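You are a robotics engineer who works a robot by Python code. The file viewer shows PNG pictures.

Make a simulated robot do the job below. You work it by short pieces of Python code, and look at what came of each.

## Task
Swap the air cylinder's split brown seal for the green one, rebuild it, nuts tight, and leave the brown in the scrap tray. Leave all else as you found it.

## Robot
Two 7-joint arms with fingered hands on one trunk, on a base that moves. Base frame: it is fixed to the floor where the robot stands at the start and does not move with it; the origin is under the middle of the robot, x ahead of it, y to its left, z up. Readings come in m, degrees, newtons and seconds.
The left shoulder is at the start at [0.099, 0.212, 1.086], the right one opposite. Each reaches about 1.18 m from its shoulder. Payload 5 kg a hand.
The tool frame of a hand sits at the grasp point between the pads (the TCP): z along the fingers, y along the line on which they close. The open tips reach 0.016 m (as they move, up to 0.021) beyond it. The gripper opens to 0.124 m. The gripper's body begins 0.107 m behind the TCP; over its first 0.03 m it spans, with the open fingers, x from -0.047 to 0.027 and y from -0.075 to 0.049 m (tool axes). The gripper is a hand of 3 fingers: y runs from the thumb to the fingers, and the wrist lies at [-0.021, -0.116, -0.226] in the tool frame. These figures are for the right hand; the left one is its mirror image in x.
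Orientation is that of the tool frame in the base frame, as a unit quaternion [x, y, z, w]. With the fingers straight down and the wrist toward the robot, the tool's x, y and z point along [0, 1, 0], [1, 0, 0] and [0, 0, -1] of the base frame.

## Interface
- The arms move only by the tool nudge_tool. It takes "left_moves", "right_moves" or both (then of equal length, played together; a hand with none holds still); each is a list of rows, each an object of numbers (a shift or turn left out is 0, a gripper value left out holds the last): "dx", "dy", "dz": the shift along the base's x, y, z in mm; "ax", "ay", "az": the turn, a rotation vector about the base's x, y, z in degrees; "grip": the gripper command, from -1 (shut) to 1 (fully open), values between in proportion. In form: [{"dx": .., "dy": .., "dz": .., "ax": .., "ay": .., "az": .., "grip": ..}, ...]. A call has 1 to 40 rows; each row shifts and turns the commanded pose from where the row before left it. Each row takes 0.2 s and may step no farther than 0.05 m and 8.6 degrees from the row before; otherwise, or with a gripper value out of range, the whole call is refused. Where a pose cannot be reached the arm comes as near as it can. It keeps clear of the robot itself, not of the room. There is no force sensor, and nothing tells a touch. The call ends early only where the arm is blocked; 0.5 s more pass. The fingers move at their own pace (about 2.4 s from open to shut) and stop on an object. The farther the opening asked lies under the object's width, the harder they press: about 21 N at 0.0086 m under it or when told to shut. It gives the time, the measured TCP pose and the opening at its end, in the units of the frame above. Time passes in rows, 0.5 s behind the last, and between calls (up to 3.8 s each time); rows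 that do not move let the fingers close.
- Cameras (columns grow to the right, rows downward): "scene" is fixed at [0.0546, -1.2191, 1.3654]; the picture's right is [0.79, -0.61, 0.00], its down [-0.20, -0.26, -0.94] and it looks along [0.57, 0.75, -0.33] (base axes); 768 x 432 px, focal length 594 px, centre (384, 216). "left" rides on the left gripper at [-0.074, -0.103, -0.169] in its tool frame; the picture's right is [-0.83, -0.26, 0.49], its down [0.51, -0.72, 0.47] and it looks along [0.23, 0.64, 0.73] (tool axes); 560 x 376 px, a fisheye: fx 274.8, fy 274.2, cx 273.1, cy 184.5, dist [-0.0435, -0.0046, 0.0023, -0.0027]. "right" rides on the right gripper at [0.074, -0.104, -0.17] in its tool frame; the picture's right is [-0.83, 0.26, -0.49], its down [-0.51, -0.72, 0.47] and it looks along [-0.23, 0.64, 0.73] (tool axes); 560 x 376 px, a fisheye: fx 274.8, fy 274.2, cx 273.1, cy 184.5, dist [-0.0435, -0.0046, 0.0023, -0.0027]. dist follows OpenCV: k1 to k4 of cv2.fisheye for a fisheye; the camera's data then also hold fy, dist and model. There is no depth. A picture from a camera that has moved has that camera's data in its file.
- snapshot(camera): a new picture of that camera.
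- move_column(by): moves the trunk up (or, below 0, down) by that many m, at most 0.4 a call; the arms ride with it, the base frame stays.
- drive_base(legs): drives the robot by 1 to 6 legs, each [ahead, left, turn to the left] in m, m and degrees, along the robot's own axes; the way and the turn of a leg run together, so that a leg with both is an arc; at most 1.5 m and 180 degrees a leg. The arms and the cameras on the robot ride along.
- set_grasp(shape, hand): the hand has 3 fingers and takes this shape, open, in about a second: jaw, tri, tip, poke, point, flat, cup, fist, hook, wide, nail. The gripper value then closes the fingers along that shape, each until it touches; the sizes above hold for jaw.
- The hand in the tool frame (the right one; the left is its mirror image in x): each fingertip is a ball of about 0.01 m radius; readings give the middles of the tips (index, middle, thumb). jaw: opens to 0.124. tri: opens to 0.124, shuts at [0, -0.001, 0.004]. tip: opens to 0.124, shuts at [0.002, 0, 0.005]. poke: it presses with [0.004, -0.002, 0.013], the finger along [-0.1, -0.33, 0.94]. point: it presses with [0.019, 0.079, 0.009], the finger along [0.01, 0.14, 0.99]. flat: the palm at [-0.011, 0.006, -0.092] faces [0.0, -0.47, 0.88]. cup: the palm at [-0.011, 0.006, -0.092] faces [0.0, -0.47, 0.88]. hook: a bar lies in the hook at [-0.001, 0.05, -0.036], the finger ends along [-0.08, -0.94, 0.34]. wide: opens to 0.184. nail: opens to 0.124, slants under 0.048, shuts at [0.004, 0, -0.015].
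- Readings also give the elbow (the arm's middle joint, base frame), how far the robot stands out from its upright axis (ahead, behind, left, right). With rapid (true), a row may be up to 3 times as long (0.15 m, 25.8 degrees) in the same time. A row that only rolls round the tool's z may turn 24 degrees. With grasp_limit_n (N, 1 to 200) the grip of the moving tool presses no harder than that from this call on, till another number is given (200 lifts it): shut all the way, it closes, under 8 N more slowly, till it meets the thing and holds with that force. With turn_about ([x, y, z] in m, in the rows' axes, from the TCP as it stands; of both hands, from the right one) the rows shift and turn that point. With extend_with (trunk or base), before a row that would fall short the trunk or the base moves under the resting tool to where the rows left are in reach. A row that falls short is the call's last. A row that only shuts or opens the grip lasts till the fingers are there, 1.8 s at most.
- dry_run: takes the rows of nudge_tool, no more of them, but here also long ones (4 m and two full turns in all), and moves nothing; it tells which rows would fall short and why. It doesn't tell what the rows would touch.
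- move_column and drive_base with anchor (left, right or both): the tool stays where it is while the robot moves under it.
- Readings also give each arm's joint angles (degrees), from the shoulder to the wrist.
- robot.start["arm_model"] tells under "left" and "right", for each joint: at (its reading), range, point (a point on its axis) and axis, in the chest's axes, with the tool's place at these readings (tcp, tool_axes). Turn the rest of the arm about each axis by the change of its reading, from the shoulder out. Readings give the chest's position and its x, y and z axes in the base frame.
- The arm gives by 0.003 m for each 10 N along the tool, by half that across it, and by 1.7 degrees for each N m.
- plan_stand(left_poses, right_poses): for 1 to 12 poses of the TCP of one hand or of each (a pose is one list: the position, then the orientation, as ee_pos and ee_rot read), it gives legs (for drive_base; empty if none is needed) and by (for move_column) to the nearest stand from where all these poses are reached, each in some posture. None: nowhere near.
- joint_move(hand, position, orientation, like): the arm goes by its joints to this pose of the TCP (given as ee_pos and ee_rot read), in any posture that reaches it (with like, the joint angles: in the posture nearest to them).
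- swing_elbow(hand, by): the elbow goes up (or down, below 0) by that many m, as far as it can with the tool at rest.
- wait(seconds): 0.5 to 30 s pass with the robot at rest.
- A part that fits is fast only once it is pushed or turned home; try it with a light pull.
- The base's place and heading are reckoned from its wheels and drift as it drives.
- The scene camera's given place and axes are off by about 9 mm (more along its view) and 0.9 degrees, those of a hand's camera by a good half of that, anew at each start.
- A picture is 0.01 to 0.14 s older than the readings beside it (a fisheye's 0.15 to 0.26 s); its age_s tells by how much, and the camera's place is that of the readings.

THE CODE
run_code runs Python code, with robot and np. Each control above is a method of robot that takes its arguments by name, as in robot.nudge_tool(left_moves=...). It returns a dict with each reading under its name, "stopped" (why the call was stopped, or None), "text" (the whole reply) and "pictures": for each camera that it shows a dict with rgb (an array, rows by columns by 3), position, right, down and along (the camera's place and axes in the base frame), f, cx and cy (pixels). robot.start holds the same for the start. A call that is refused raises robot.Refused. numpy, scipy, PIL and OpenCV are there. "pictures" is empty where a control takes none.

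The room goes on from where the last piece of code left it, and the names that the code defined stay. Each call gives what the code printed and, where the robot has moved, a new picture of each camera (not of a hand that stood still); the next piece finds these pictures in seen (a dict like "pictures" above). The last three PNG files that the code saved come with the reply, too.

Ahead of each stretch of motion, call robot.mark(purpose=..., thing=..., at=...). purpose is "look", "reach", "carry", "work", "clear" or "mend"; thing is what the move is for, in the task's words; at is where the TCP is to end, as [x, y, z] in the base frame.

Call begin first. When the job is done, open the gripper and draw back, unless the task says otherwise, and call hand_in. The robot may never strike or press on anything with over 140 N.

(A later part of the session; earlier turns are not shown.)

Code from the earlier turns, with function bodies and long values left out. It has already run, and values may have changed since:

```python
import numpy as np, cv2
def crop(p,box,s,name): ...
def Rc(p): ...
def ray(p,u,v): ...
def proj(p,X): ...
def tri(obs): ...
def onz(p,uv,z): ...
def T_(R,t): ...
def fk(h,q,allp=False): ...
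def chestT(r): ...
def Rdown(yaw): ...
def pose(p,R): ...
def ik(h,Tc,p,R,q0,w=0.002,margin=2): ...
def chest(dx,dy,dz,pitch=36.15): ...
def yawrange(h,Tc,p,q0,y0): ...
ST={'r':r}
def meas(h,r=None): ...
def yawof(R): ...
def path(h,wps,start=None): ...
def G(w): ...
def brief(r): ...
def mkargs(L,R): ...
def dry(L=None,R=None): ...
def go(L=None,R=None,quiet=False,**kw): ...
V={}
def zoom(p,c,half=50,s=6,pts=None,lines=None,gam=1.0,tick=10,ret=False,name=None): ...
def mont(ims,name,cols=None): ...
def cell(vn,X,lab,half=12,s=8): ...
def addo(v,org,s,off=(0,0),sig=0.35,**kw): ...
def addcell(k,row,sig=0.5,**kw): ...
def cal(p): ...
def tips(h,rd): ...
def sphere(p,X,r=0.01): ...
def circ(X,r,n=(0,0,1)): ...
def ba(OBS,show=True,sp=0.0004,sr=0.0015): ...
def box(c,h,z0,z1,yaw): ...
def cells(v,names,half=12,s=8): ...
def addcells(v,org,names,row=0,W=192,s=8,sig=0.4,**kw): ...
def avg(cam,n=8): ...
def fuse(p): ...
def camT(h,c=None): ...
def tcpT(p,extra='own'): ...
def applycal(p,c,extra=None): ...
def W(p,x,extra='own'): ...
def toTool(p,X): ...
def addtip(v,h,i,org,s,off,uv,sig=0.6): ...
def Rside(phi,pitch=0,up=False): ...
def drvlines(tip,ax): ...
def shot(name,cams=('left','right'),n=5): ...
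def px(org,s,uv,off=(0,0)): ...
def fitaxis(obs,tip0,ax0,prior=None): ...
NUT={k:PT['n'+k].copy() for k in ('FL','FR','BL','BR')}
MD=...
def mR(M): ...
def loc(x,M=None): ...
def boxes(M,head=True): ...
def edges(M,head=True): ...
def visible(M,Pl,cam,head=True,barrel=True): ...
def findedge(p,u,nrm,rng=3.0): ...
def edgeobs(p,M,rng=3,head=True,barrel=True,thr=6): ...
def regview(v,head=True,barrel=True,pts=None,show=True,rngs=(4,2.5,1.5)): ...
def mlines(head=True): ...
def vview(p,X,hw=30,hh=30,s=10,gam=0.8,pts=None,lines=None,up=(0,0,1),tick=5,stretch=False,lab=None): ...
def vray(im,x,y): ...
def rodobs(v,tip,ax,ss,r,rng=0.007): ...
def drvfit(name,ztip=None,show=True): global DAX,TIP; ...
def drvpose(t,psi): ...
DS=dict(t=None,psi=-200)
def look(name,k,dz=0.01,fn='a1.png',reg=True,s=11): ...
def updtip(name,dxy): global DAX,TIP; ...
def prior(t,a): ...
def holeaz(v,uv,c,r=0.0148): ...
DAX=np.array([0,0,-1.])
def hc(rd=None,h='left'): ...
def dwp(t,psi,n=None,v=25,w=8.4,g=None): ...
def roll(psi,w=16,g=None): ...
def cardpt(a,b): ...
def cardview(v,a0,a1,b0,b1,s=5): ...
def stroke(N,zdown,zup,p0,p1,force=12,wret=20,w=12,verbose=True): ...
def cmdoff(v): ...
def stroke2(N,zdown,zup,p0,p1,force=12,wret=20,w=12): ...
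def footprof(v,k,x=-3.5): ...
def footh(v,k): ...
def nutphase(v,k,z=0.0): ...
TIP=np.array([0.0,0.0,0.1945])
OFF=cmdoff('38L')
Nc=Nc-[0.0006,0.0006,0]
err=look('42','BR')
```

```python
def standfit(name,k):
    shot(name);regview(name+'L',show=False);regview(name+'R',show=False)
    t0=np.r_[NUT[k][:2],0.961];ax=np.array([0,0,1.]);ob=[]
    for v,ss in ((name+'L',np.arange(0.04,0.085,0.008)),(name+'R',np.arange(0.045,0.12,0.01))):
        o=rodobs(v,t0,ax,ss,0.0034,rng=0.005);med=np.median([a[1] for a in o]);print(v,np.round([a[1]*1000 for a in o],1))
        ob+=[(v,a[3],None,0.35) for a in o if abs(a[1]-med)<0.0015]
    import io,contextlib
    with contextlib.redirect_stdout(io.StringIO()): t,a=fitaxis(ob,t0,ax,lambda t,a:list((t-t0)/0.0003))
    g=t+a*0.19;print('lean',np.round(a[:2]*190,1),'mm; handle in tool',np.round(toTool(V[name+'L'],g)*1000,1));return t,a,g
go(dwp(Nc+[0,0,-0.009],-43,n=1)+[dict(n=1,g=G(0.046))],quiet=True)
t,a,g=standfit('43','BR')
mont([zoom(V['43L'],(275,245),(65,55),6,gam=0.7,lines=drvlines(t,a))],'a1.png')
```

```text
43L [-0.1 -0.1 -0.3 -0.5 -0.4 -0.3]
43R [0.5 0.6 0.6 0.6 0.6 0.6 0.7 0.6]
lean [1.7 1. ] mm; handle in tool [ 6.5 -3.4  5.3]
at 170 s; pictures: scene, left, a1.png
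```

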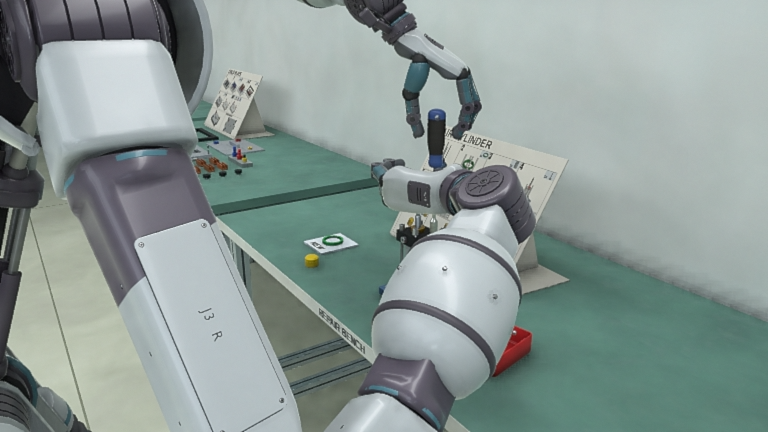

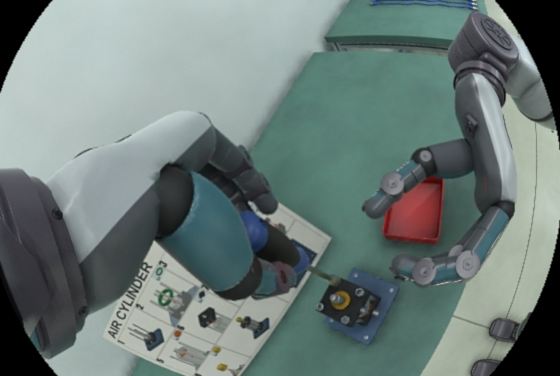

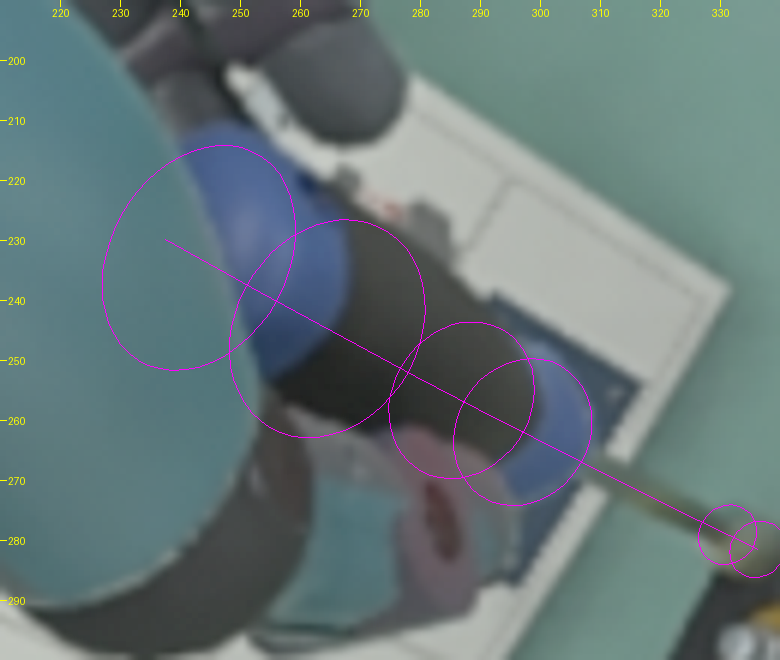

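```python
def crack(k,name,psi0,dpsi=52,xoff=0.0):
    global TIP,DAX,OFF
    OFF=cmdoff(name+'L');OFF[2]=0;print('OFF',OFF)
    TIP=np.array([xoff,0,0.194]);DAX=np.array([0,0,-1.]);N=np.r_[NUT[k][:2],0.961]
    go(dwp(N,psi0,n=1)+[dict(n=1)],quiet=True)
    go([dict(n=1,g=-1),dict(n=1)],grasp_limit_n=200,quiet=True);c=hc();print('closed',ST['r']['left_fingertips'],c)
    if not -4<c[0][0]<3.6: print('off centre');return N
    go(dwp(N,psi0+dpsi,w=6));print('turned',ST['r']['left_fingertips'],hc());return N
N=crack('BR','43',-43)
shot('44',('left','scene'));regview('44L')
mont([zoom(V['44L'],(275,245),(55,55),6,gam=0.7),zoom(V['43L'],(275,245),(55,55),6,gam=0.7),zoom(V['44S'],(437,125),(25,33),10,gam=0.7)],'a1.png')
```

```text
OFF [ 0.0003 -0.001   0.    ]
closed [[-0.0099, 0.0217, 0.0047], [0.0149, 0.0182, 0.0049], [-0.0007, -0.0264, 0.0037]] (array([-0.5, -1.4]), np.float64(25.0))
t 175.9 stopped: None chest [0.1733, -0.3745, 1.3375]
left [ 0.7685 -0.4327  1.1553] err mm [ 0.1 -0.4  0.3] deg [ 0.01 -0.16  0.17] w 0.021 q [137.5, 20.3, -115.9, 118.4, 71.8, -74.1, 110.2]
right [ 0.6837 -0.4857  1.0974] err mm [ 1.7 -0.7 -2.6] deg [ 0.06  0.29 -0.1 ] w 0.0421 q [16.4, 36.2, -1.4, 125.4, 115.9, -62.2, -149.2]
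turned [[-0.0076, 0.0242, 0.0049], [0.0147, 0.0107, 0.0023], [-0.0063, -0.0228, 0.0038]] (array([-6.6,  0.7]), np.float64(23.5))
44L n 63 med|r| 0.3 E [ 0.8 -0.8 -0.3] [ 0.01 -0.01 -0.02]
at 176 s; pictures: scene, left, a1.png
```

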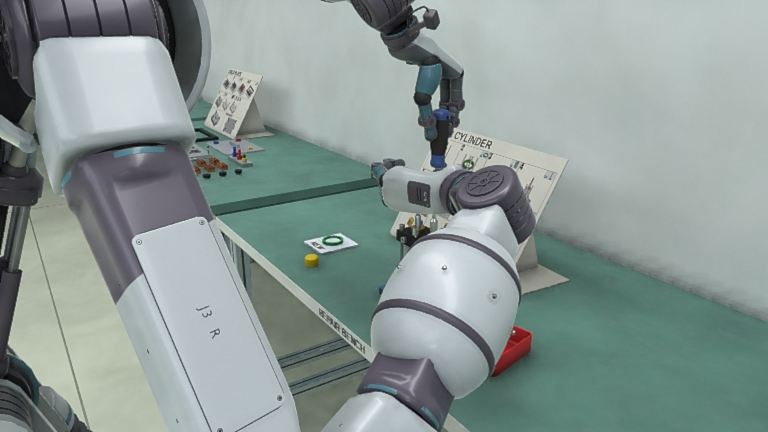

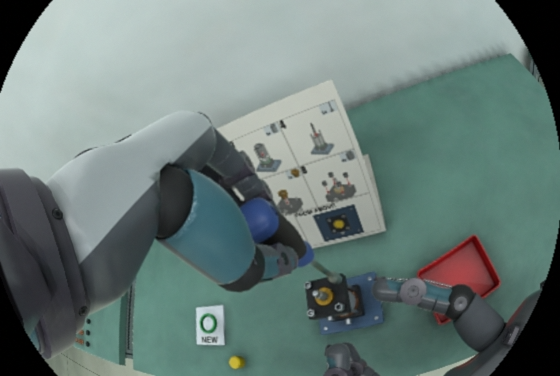

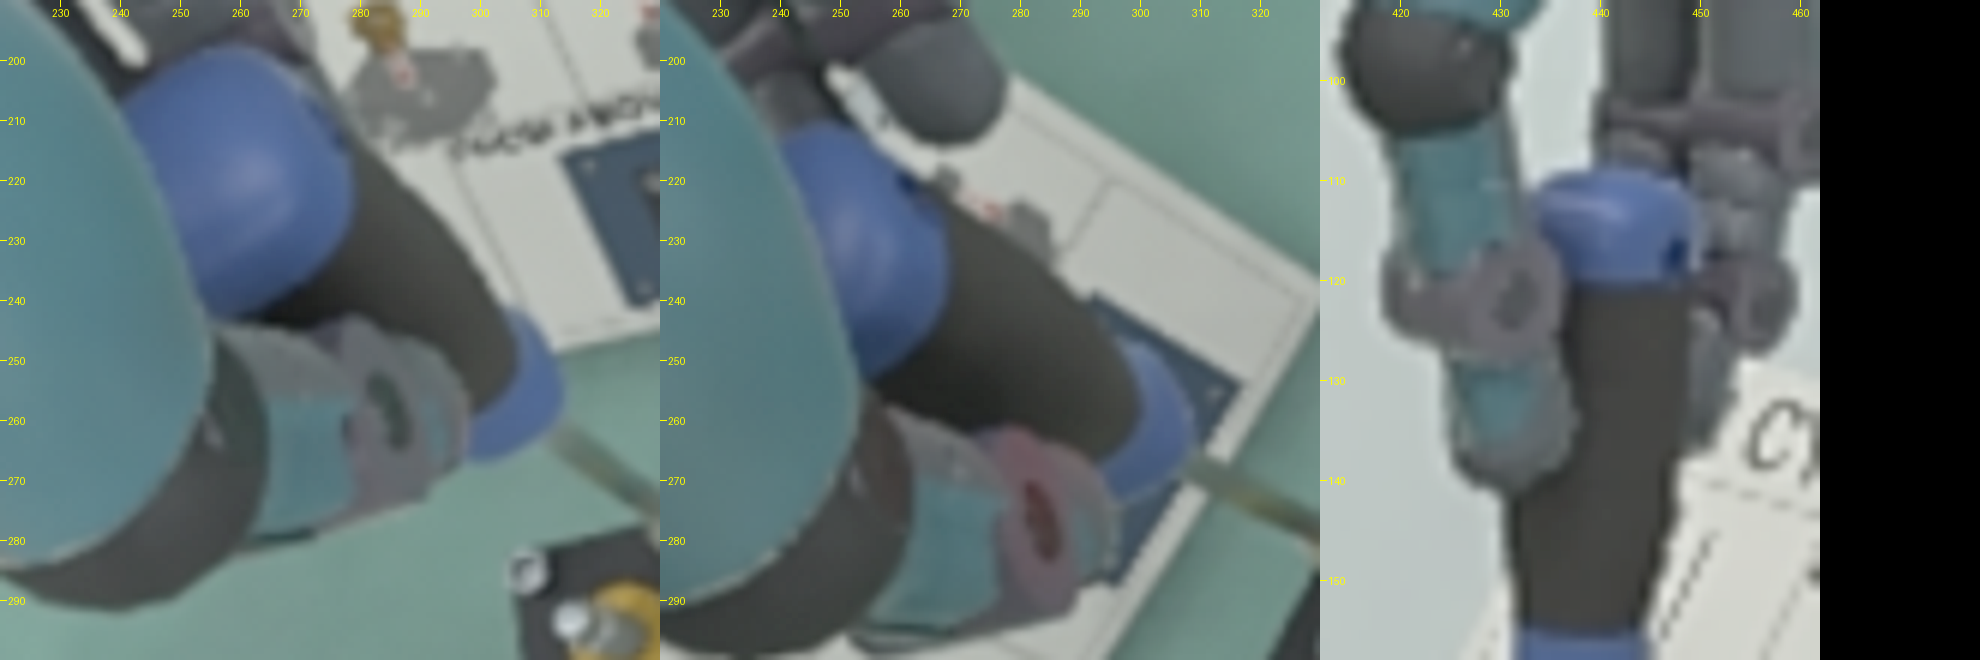

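```python
OFF=np.array([0.0002,-0.0013,-0.0003])
def spinoff(N,k,name):
    for i in range(5):
        ok=stroke(N,0.001,0.001 if i<4 else 0.008,-230,70,verbose=False)
        if not ok: print('ABORT at',i);break
    shot(name);regview(name+'L');regview(name+'R');print('foot',footh(name+'R',k))
    mont([vview(name+'R',NUT[k]-[0,0,0.003],25,20,16,pts=[NUT[k],NUT[k]-[0,0,0.01]],stretch=True)],'a1.png')
spinoff(N,'BR','45')
```

```text
grip 0.0233 (array([ 2.7, -1. ]), np.float64(24.4))
  end 0.0234 (array([ 3.7, -1.9]), np.float64(23.7)) [-0.0005, -0.0252, 0.003]
grip 0.0255 (array([ 1.8, -0.1]), np.float64(24.5))
  end 0.0244 (array([ 1.9, -0. ]), np.float64(24.0)) [0.0, -0.0239, 0.0041]
grip 0.0252 (array([0.8, 1.1]), np.float64(24.0))
  end 0.023 (array([0.4, 0.8]), np.float64(23.5)) [-0.0004, -0.0227, 0.0037]
grip 0.0265 (array([4.4, 0.5]), np.float64(23.8))
  end 0.024 (array([ 3.6, -0.3]), np.float64(23.7)) [0.0012, -0.0239, 0.0035]
grip 0.0253 (array([1. , 0.8]), np.float64(24.2))
  end 0.0251 (array([2.6, 1. ]), np.float64(23.8)) [0.0007, -0.0228, 0.004]
45L n 69 med|r| 0.24 E [2.  0.8 0.9] [-0.   -0.19 -0.03]
45R n 94 med|r| 0.4 E [-1.3  1.  -1.3] [-0.02 -0.03 -0.01]
foot [5.1, 4.5, 3.0, 2.5]
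at 241 s; pictures: scene, left, a1.png
```

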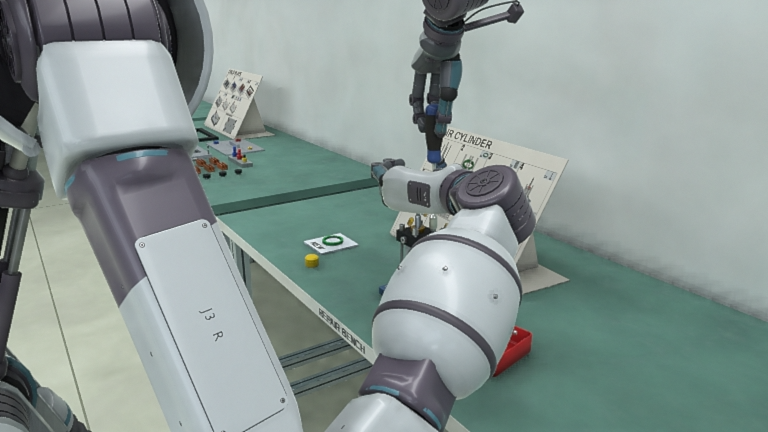

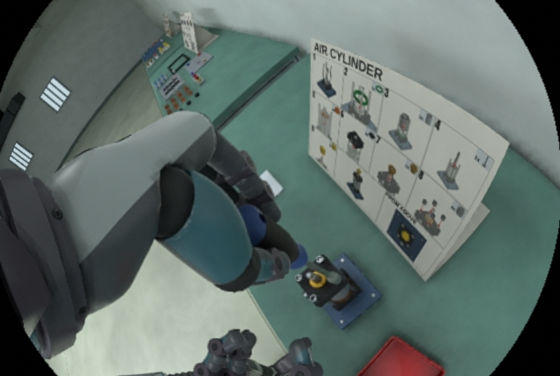

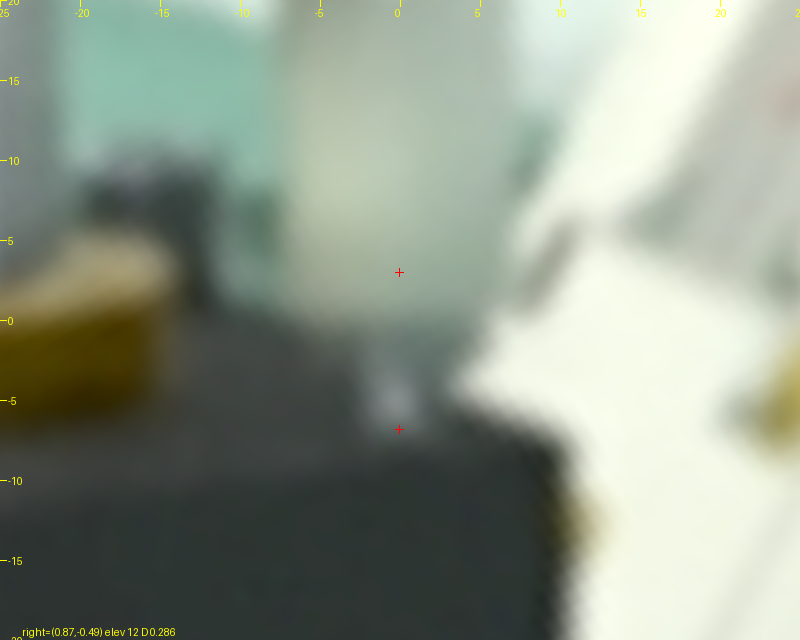

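```python
def drvfit(name,ztip=None,rng=0.007):
    global TIP,DAX
    vl,vr=name+'L',name+'R'
    tip=W(V[vl],TIP);ax=W(V[vl],TIP+DAX)-tip;ob=[]
    for v,ss,sg in ((vl,np.arange(0.04,0.085,0.008),0.35),(vr,np.arange(0.035,0.12,0.01),0.35)):
        o=rodobs(v,tip,ax,ss,0.0034,rng);med=np.median([a[1] for a in o]);print(v,np.round([a[1]*1000 for a in o],1))
        ob+=[(v,a[3],None,sg) for a in o if abs(a[1]-med)<0.0015]
    gc=W(V[vl],np.r_[hc()[0]/1000,0.004]);z=ztip or tip[2]
    def prior(t,a):
        y=t+a*((gc[2]-t[2])/a[2]);return list((y-gc)[:2]/0.0015)+[(t[2]-z)/0.0002]
    import io,contextlib
    with contextlib.redirect_stdout(io.StringIO()): tip,ax=fitaxis(ob,tip,ax,prior)
    TIP=toTool(V[vl],tip);DAX=toTool(V[vl],tip+ax)-TIP
    print('tip',tip,'ax',ax,'TIP',TIP,'DAX',DAX,'grip',TIP+DAX*0.194)
    return tip,ax
def transfer(N0,k,psi,name,zend=0.017):
    global OFF
    N=np.r_[NUT[k][:2],0.961];mid=(N0+N)/2;o=mid-np.r_[MD['cx'],MD['cy'],0.961];mid=mid+o/np.linalg.norm(o)*0.008;p0=DS['psi']
    robot.mark(purpose="reach",thing="nut",at=list(drvpose(N+[0,0,zend],psi)[0]))
    go(dwp(N0+[0,0,0.022],p0,n=3)+dwp(mid+[0,0,0.022],(p0+psi)/2)+dwp(N+[0,0,zend],psi),quiet=True)
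    shot(name);regview(name+'L');regview(name+'R')
    tip,ax=drvfit(name);OFF=cmdoff(name+'L');print('off',(tip-NUT[k])*1000,OFF);OFF[2]=0.0008
    vl=[np.array([NUT[k]+[0,0,z] for z in (-0.01,0.12)])]
    mont([vview(name+'L',NUT[k]+[0,0,0.02],30,35,9,lines=vl,pts=[NUT[k],tip],stretch=True),vview(name+'R',NUT[k]+[0,0,0.01],45,35,9,lines=vl,pts=[NUT[k],tip],stretch=True)],'a1.png')
    return N
N=transfer(N,'BL',-46,'46')
```

```text
46L n 65 med|r| 0.3 E [0.5 0.4 0.9] [ 0.11  0.02 -0.02]
46R n 103 med|r| 0.44 E [-1.2  1.1 -1.2] [ 0.04 -0.   -0.03]
46L [-1.9 -1.8 -1.6 -1.5 -1.7 -2.2]
46R [0.4 0.5 0.6 0.6 0.7 0.7 0.8 0.8 0.8]
tip [ 0.7744 -0.3889  0.9792] ax [ 0.0074 -0.0006  1.    ] TIP [ 0.0017 -0.0004  0.194 ] DAX [ 0.0058  0.0042 -1.    ] grip [0.0029 0.0004 0.    ]
off [2.5302 2.5465 8.0803] [ 0.0018 -0.0006  0.0009]
at 245 s; pictures: scene, left, a1.png
```

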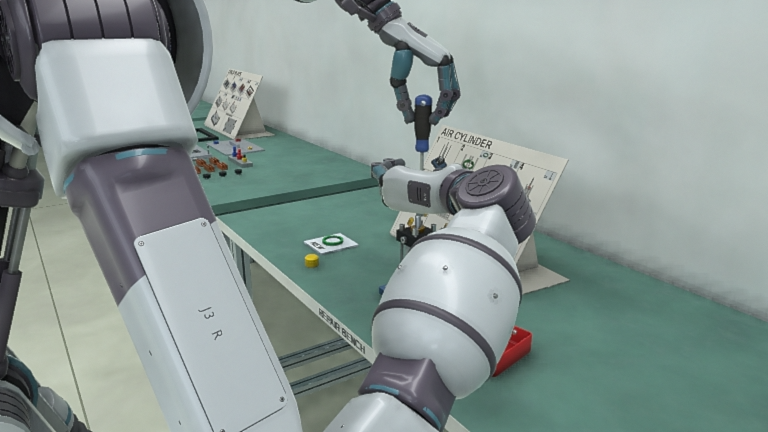

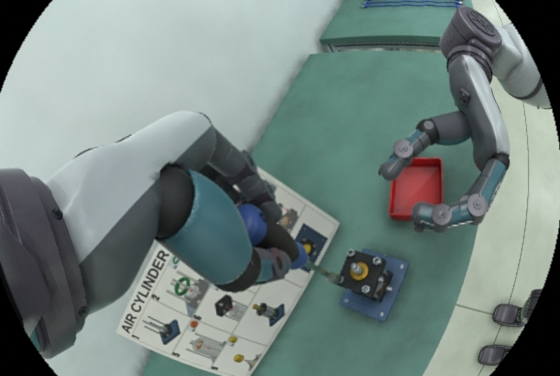

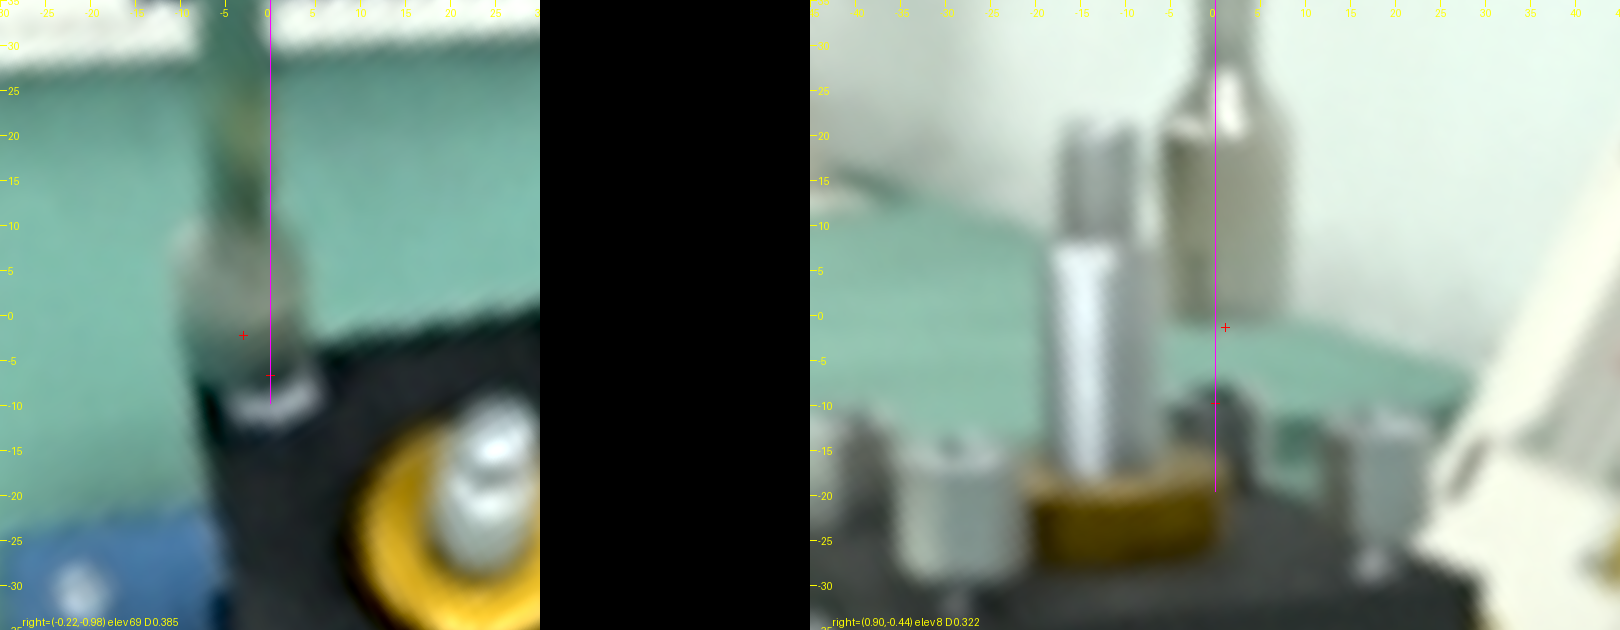

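```python
def engage(k,name,p0=-46,p1=-30,dxy=(0,0)):
    Nc=NUT[k]+np.r_[dxy,0]
    robot.mark(purpose="work",thing="nut",at=list(drvpose(Nc,p1)[0]))
    go(dwp(Nc+[0,0,0.003],p0,n=1)+[dict(n=1)]+dwp(Nc+[0,0,-0.003],p0,n=2)+dwp(Nc+[0,0,-0.0055],p1,n=4))
    err=look(name,k);print(hc());return Nc
Nc=engage('BL','47')
```

```text
t 247.3 stopped: None chest [0.1726, -0.3727, 1.3363]
left [ 0.769  -0.394   1.1643] err mm [ 0.7 -0.9  5.5] deg [-0.19 -0.04 -0.16] w 0.026 q [137.4, 34.9, -117.0, 121.5, 71.3, -49.9, 66.5]
right [ 0.6831 -0.486   1.0979] err mm [ 1.1 -1.  -2.1] deg [-0.09  0.22 -0.1 ] w 0.0421 q [16.6, 36.4, -1.4, 125.5, 116.0, -62.0, -149.1]
47L n 64 med|r| 0.27 E [ 0.9 -0.4  0.9] [ 0.08  0.04 -0.03]
47R n 103 med|r| 0.4 E [-1.8  0.7 -0.8] [ 0.01 -0.01 -0.01]
tip by left pose [-0.6 -1.1 -1.2] ax [0.0002 0.0007 1.    ]
47L [-0.   0.1  0.1 -0.  -0.2 -0.2]
47R [-0.   0.   0.1  0.2  0.2  0.3  0.3  0.3  0.3]
tip off by shaft (mm) [-0.2 -1. ] in-hand part [0.4 0.1] cond 0.86
(array([2.6, 1.1]), np.float64(23.7))
at 247 s; pictures: scene, left, a1.png
```

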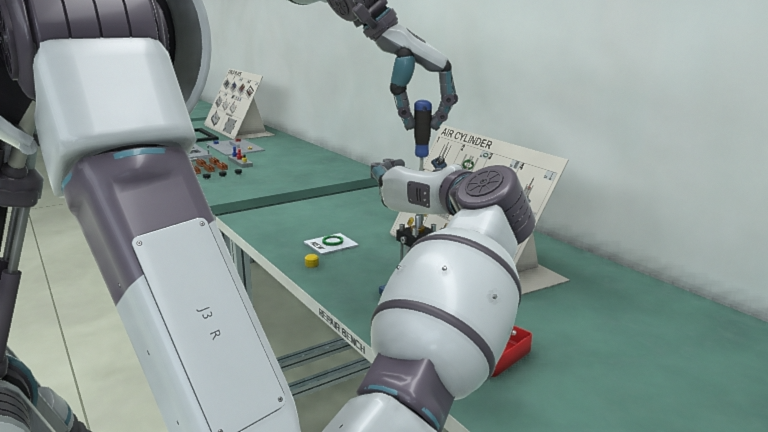

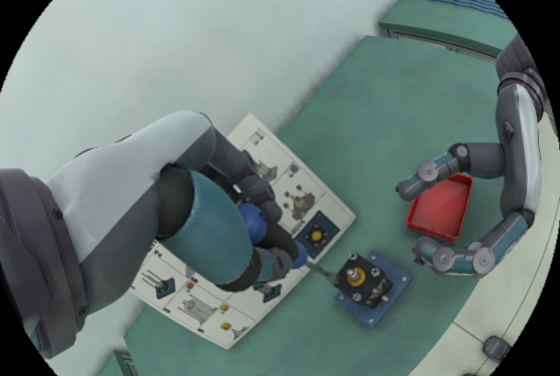

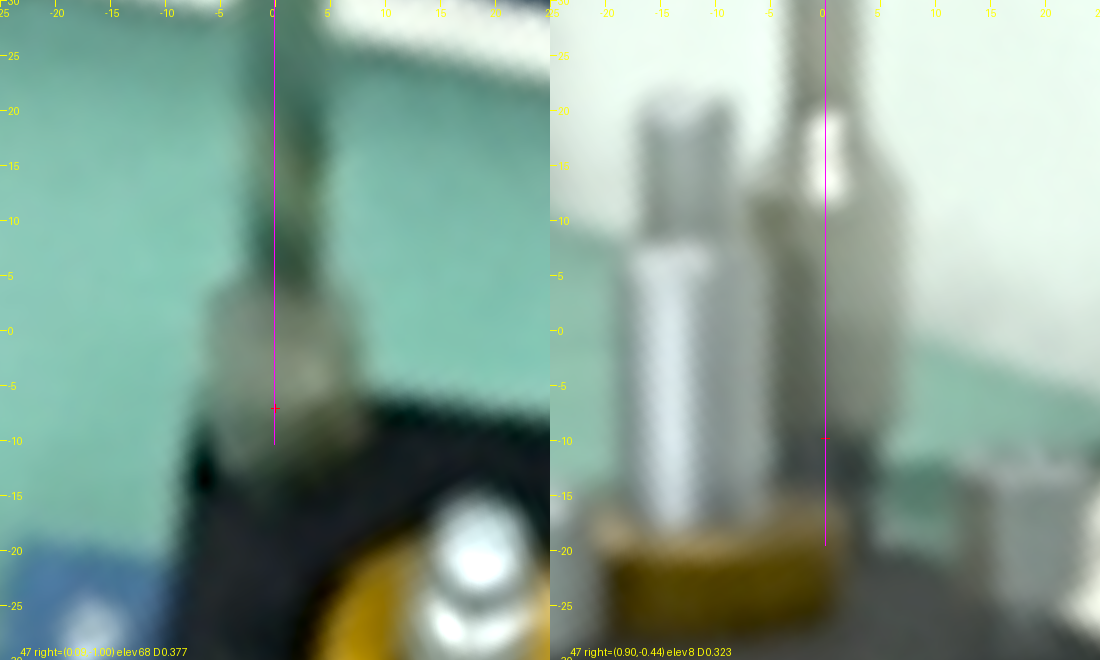

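```python
Nc=Nc+[0.0002,0.001,0]
go(dwp(Nc+[0,0,0.0005],-30,n=1)+[dict(n=1)]+dwp(Nc+[0,0,-0.002],-34,n=1)+dwp(Nc+[0,0,-0.002],-46,n=4))
err=look('48','BL');print(hc())
```

```text
t 249.2 stopped: None chest [0.1731, -0.3728, 1.336]
left [ 0.7682 -0.3937  1.1649] err mm [ 0.3 -2.1  2.6] deg [-0.16 -0.26 -0.06] w 0.0251 q [136.6, 37.4, -117.1, 119.2, 81.0, -41.4, 42.6]
right [ 0.6834 -0.4861  1.0982] err mm [ 1.4 -1.1 -1.8] deg [-0.09  0.22 -0.1 ] w 0.0421 q [16.7, 36.4, -1.4, 125.6, 116.0, -62.0, -149.1]
48L n 59 med|r| 0.28 E [1.3 0.9 1.2] [ 0.11  0.01 -0.  ]
48R n 104 med|r| 0.41 E [-1.6  1.1 -0.9] [ 0.01 -0.05  0.01]
tip by left pose [1.1 1.  0.3] ax [-0.0048 -0.0001  1.    ]
48L [1.8 1.6 1.5 1.5 1.5 0.8]
48R [ 0.1  0.   0.   0.1  0.2  0.  -0.1  0.   0. ]
tip off by shaft (mm) [ 0.3 -0.9] in-hand part [-0.9 -1.9] cond 0.97
(array([2.2, 0.8]), np.float64(24.2))
at 249 s; pictures: scene, left, a1.png
```

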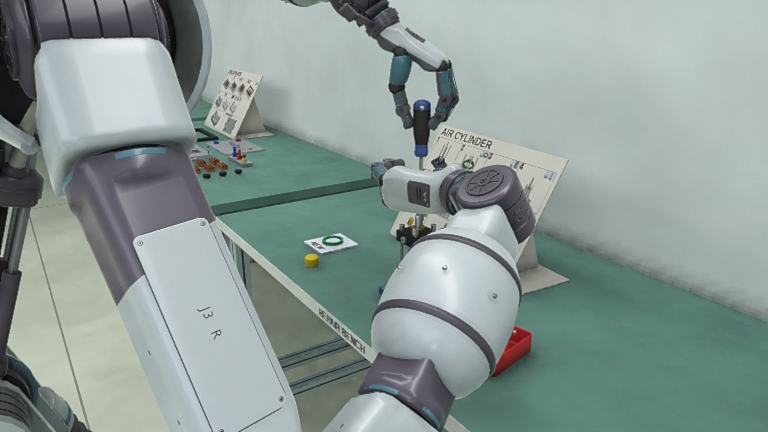

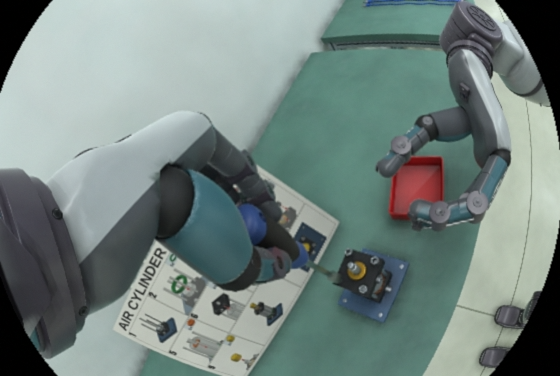

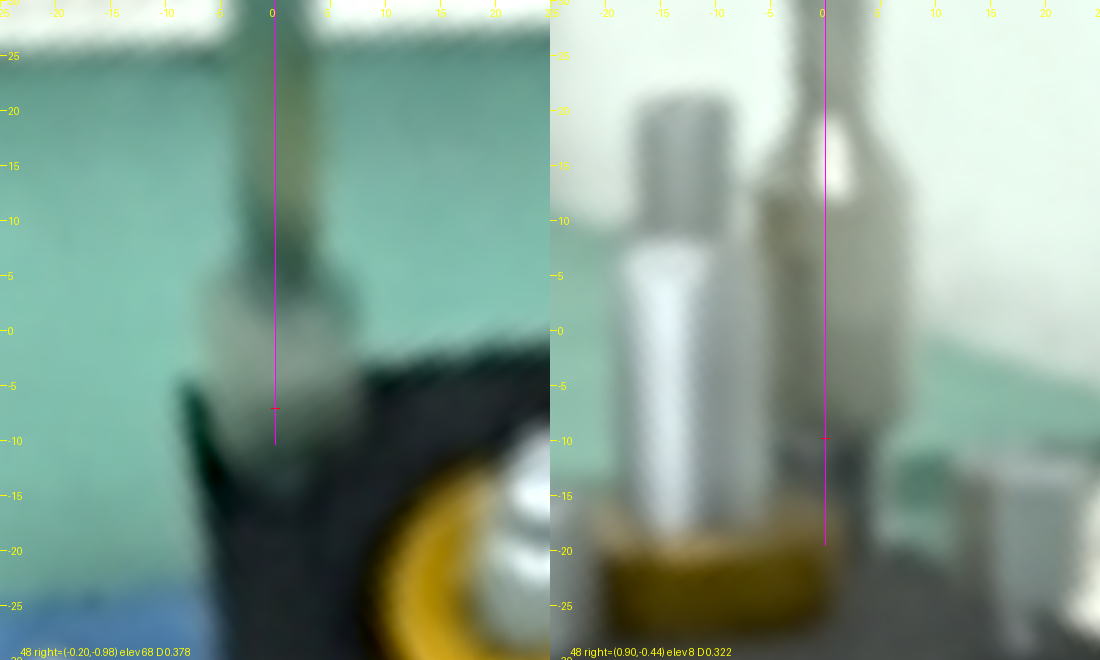

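```python
shot('48',('scene',))
tipn=W(V['48L'],TIP);axn=W(V['48L'],TIP+DAX)-tipn
mont([vview('48S',tipn+axn*0.21,25,25,9,lab='48S'),vview('43L',np.r_[NUT['BR'][:2],1.171],25,25,9,lab='43L')]+[vview(v,NUT['BL'],10,10,22,stretch=True,lab=v,pts=[NUT['BL']]) for v in ('18L','14L')]+[vview(v,NUT['BL'],10,10,22,stretch=True,lab=v,pts=[NUT['BL']]) for v in ('45L','38L','42L','26L')],'a1.png',4)
```

```text
at 249 s; pictures: a1.png
```

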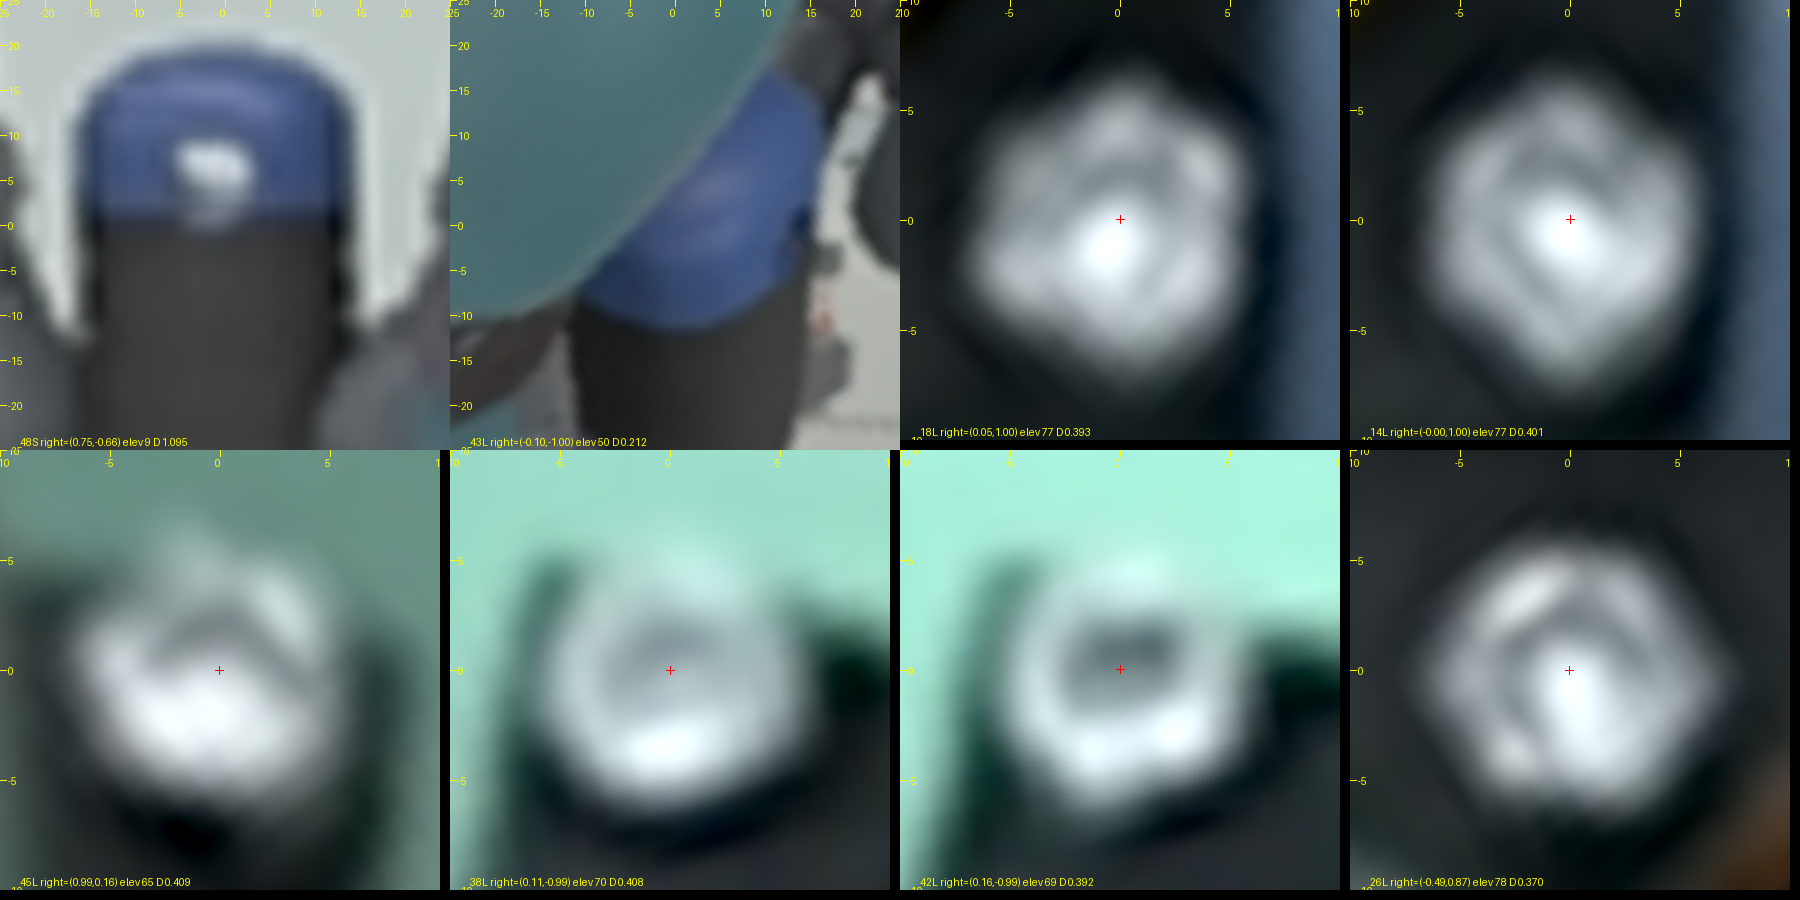

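```python
robot.mark(purpose="mend",thing="nut",at=list(drvpose(Nc,-40)[0]))
go(dwp(Nc+[0,0,0.0035],-40,n=2)+[dict(n=1)],quiet=True)
err=look('49','BL')
```

```text
49L n 72 med|r| 0.25 E [-0.1 -1.1  0.3] [ 0.08  0.03 -0.01]
49R n 103 med|r| 0.4 E [-1.8  0.9 -1.2] [-0.02 -0.01 -0.01]
tip by left pose [-0.2  0.3  4.3] ax [-0.0015  0.0012  1.    ]
49L [2.  1.7 1.6 1.6 1.7 0.8]
49R [3.  2.9 2.6 2.5 2.2 2.1 1.8 1.7 1.5]
tip off by shaft (mm) [ 2.7 -2.2] in-hand part [ 2.9 -2.5] cond 0.93
at 250 s; pictures: scene, left, a1.png
```

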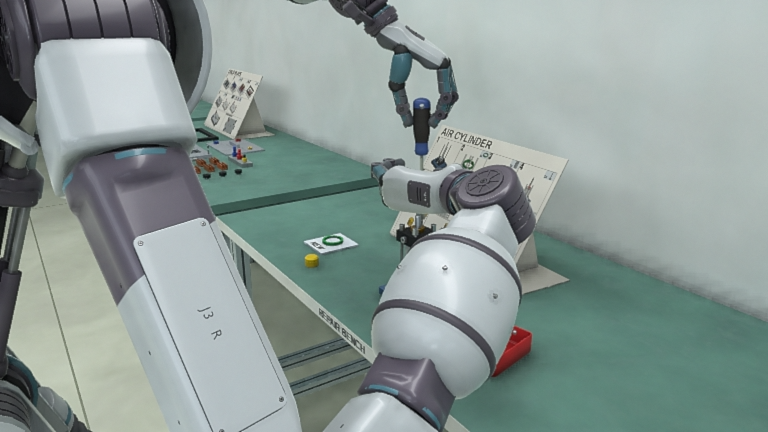

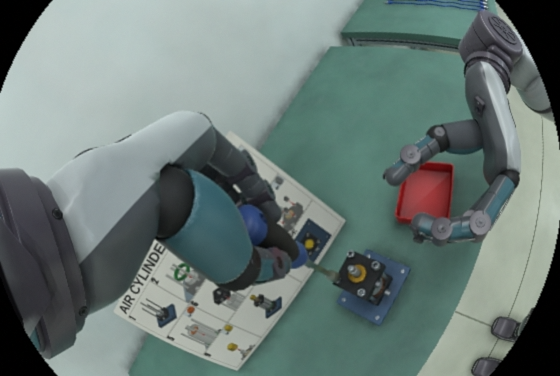

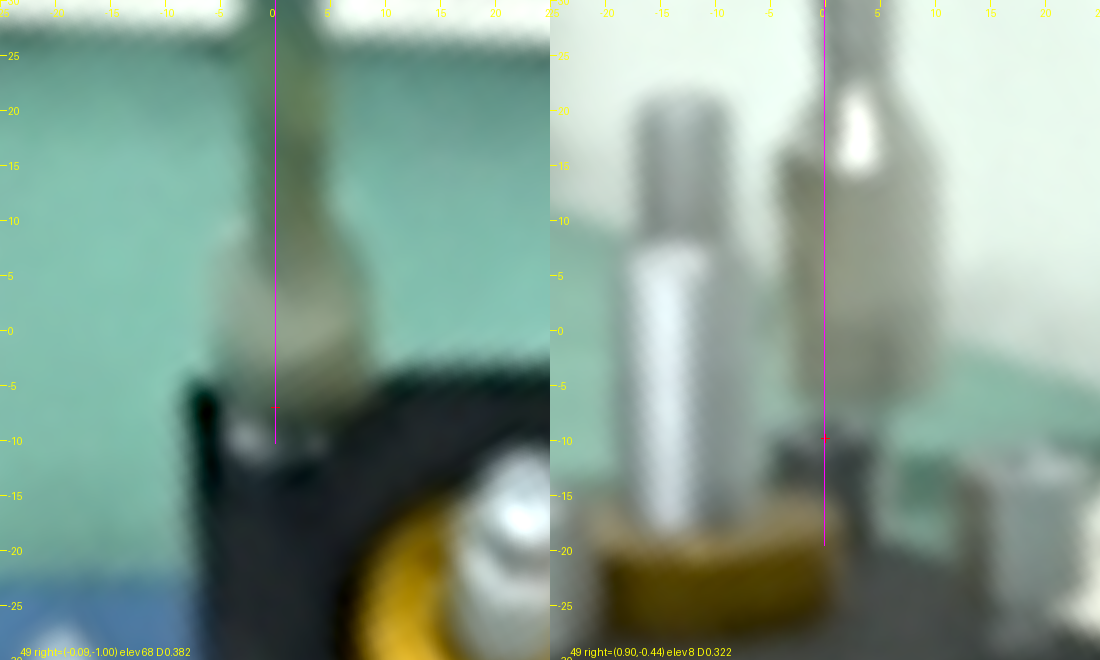

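```python
updtip('49',[0.0029,-0.0025])
go(dwp(Nc+[0,0,0.002],-40,n=1)+[dict(n=2)],quiet=True)
err=look('50','BL')
```

```text
TIP [0.0017 0.0034 0.194 ] DAX [ 0.006  -0.0156 -0.9999]
50L n 69 med|r| 0.28 E [1.2 0.5 0.8] [ 0.16  0.01 -0.01]
50R n 105 med|r| 0.42 E [-1.9  1.1 -1.1] [-0.   -0.02  0.01]
tip by left pose [-0.4  1.2  1.4] ax [ 0.0004 -0.0002  1.    ]
50L [ 0.2  0.  -0.   0.  -0.1  0. ]
50R [-0.3 -0.3 -0.3 -0.2 -0.2 -0.2 -0.2 -0.2 -0.2]
tip off by shaft (mm) [-0.8  1.2] in-hand part [-0.4  0. ] cond 0.93
at 251 s; pictures: scene, a1.png
```

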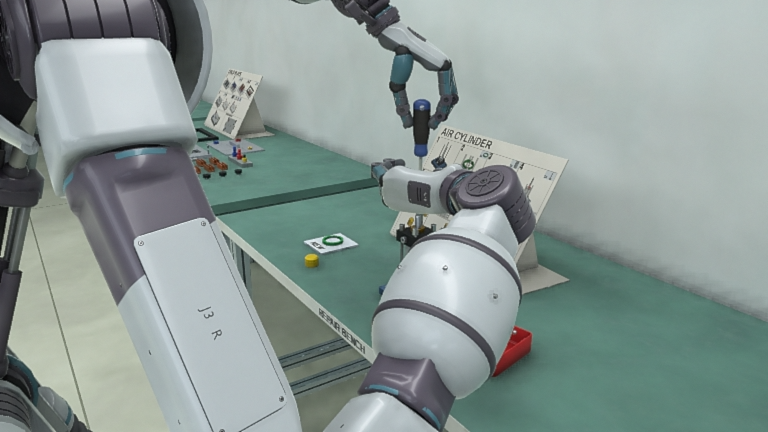

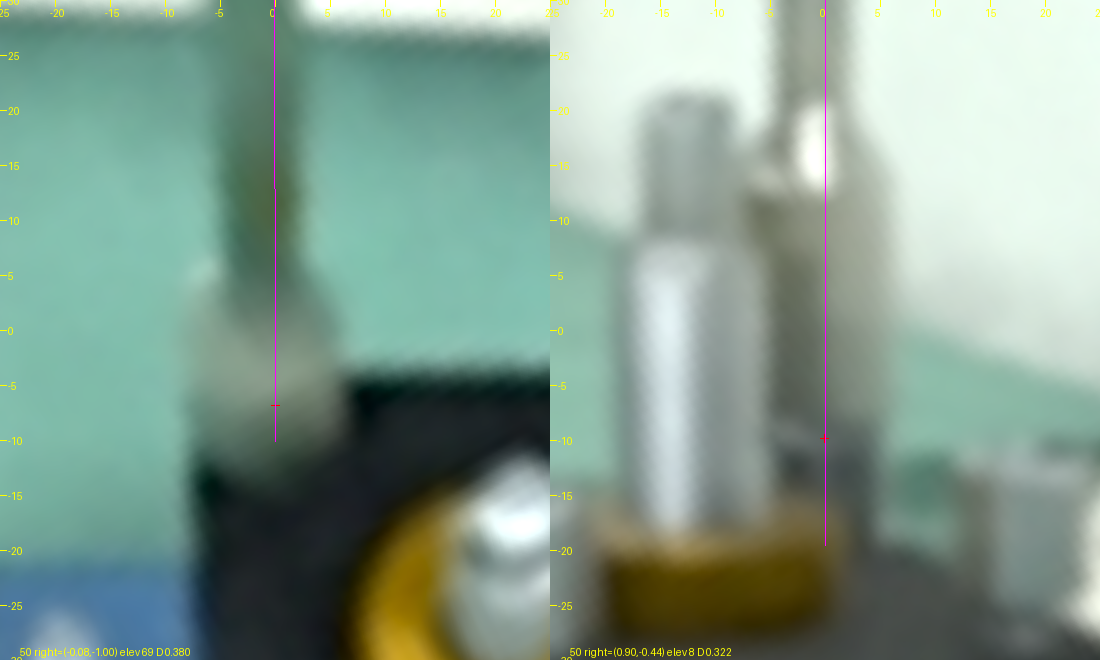

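```python
Nc=Nc+[0.0006,-0.001,0]
robot.mark(purpose="work",thing="nut",at=list(drvpose(Nc,-36)[0]))
go(dwp(Nc+[0,0,0.002],-40,n=1)+[dict(n=1)]+dwp(Nc+[0,0,-0.002],-36,n=3))
err=look('51','BL')
```

```text
t 253.0 stopped: None chest [0.1739, -0.372, 1.3372]
left [ 0.7681 -0.3952  1.1647] err mm [-0.7 -2.3  2.3] deg [-0.19 -0.21  0.  ] w 0.0245 q [137.5, 35.4, -117.5, 120.1, 75.9, -46.3, 57.2]
right [ 0.6836 -0.4862  1.0987] err mm [ 1.6 -1.2 -1.3] deg [-0.09  0.22 -0.1 ] w 0.0421 q [16.5, 36.3, -1.4, 125.4, 116.0, -62.1, -149.2]
51L n 62 med|r| 0.32 E [-0.1  0.   0.8] [ 0.06  0.08 -0.02]
51R n 104 med|r| 0.43 E [-1.8  1.  -1.2] [-0.   -0.02 -0.01]
tip by left pose [-1.  -1.5 -0.3] ax [-0.0029  0.0024  1.    ]
51L [-0.4 -0.5 -0.5 -0.4 -0.4 -0.3]
51R [0.5 0.5 0.6 0.5 0.4 0.5 0.6 0.6 0.6]
tip off by shaft (mm) [ 0.4 -0.9] in-hand part [1.3 0.6] cond 0.9
at 253 s; pictures: scene, left, a1.png
```

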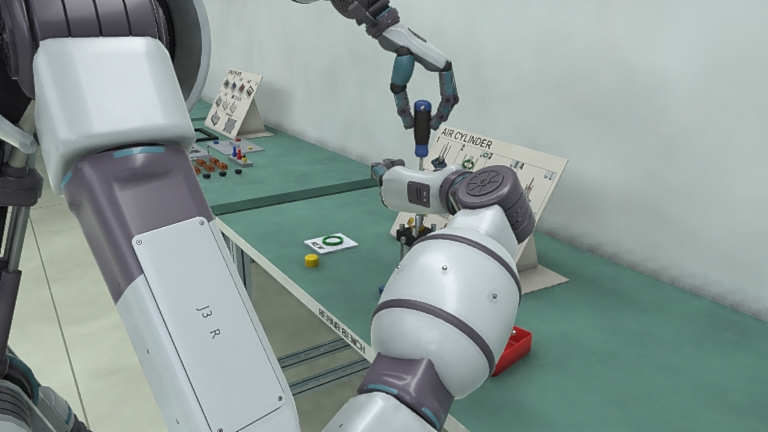

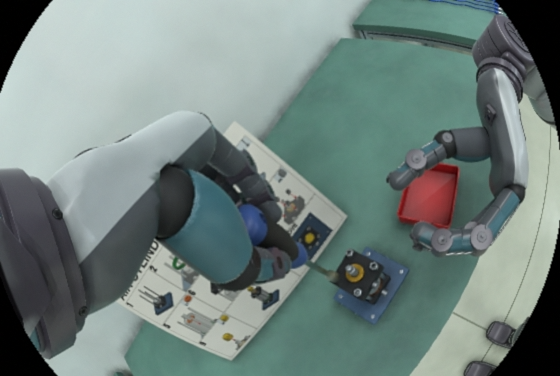

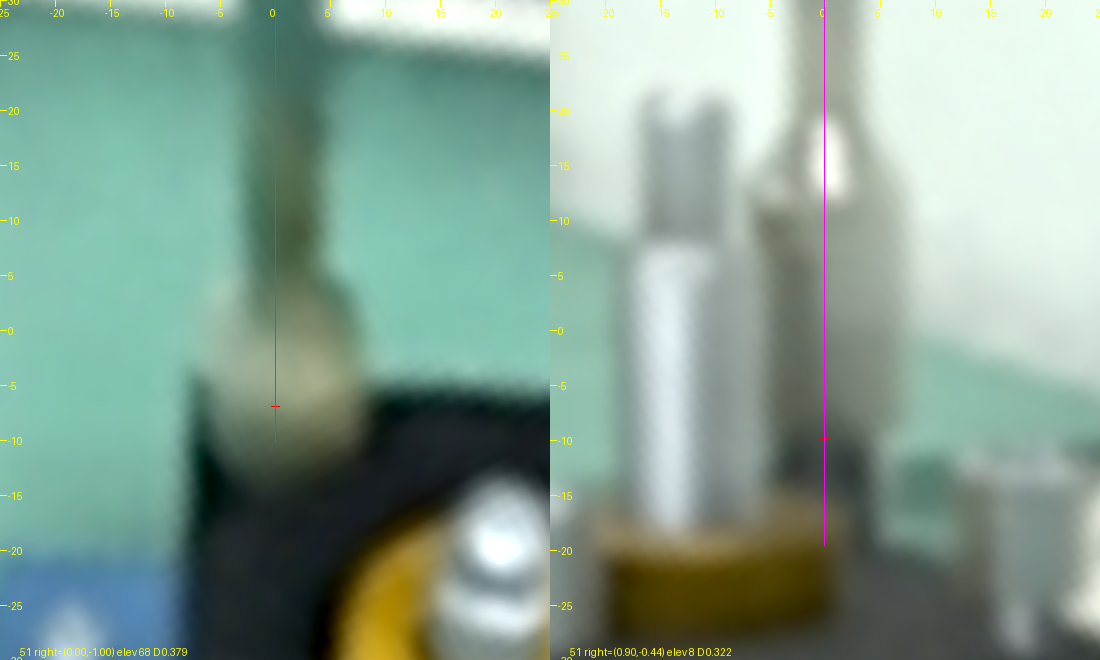

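```python
Nc=Nc+[0.0004,0.0008,0]
go(dwp(Nc+[0,0,-0.002],-60,n=6))
err=look('52','BL');print(ST['r']['left_fingertips'])
```

```text
t 254.7 stopped: None chest [0.1755, -0.3729, 1.3332]
left [ 0.7678 -0.3928  1.1636] err mm [-0.8 -1.6  1.2] deg [ 0.   -0.13  0.27] w 0.0242 q [134.9, 38.2, -114.8, 115.6, 95.9, -39.9, 16.9]
right [ 0.6841 -0.4865  1.0989] err mm [ 2.1 -1.5 -1.1] deg [-0.09  0.22 -0.1 ] w 0.0421 q [17.1, 36.6, -1.2, 126.0, 116.0, -61.9, -148.6]
52L n 59 med|r| 0.24 E [ 1.3 -0.2  0.7] [-0.   -0.02  0.02]
52R n 106 med|r| 0.42 E [-2.2  1.3 -1.2] [ 0.01 -0.04  0.02]
tip by left pose [ 0.9 -0.2 -1.3] ax [-0.0021 -0.0005  1.    ]
52L [0.5 0.4 0.4 0.6 0.6 0.7]
52R [-0.6 -0.6 -0.8 -0.9 -0.9 -0.8 -0.9 -1.  -1.1]
tip off by shaft (mm) [-0.8 -0.3] in-hand part [-1.7 -0.1] cond 1.0
[[-0.0082, 0.0208, 0.0047], [0.0153, 0.0204, 0.0054], [-0.0027, -0.023, 0.0044]]
at 255 s; pictures: scene, left, a1.png
```

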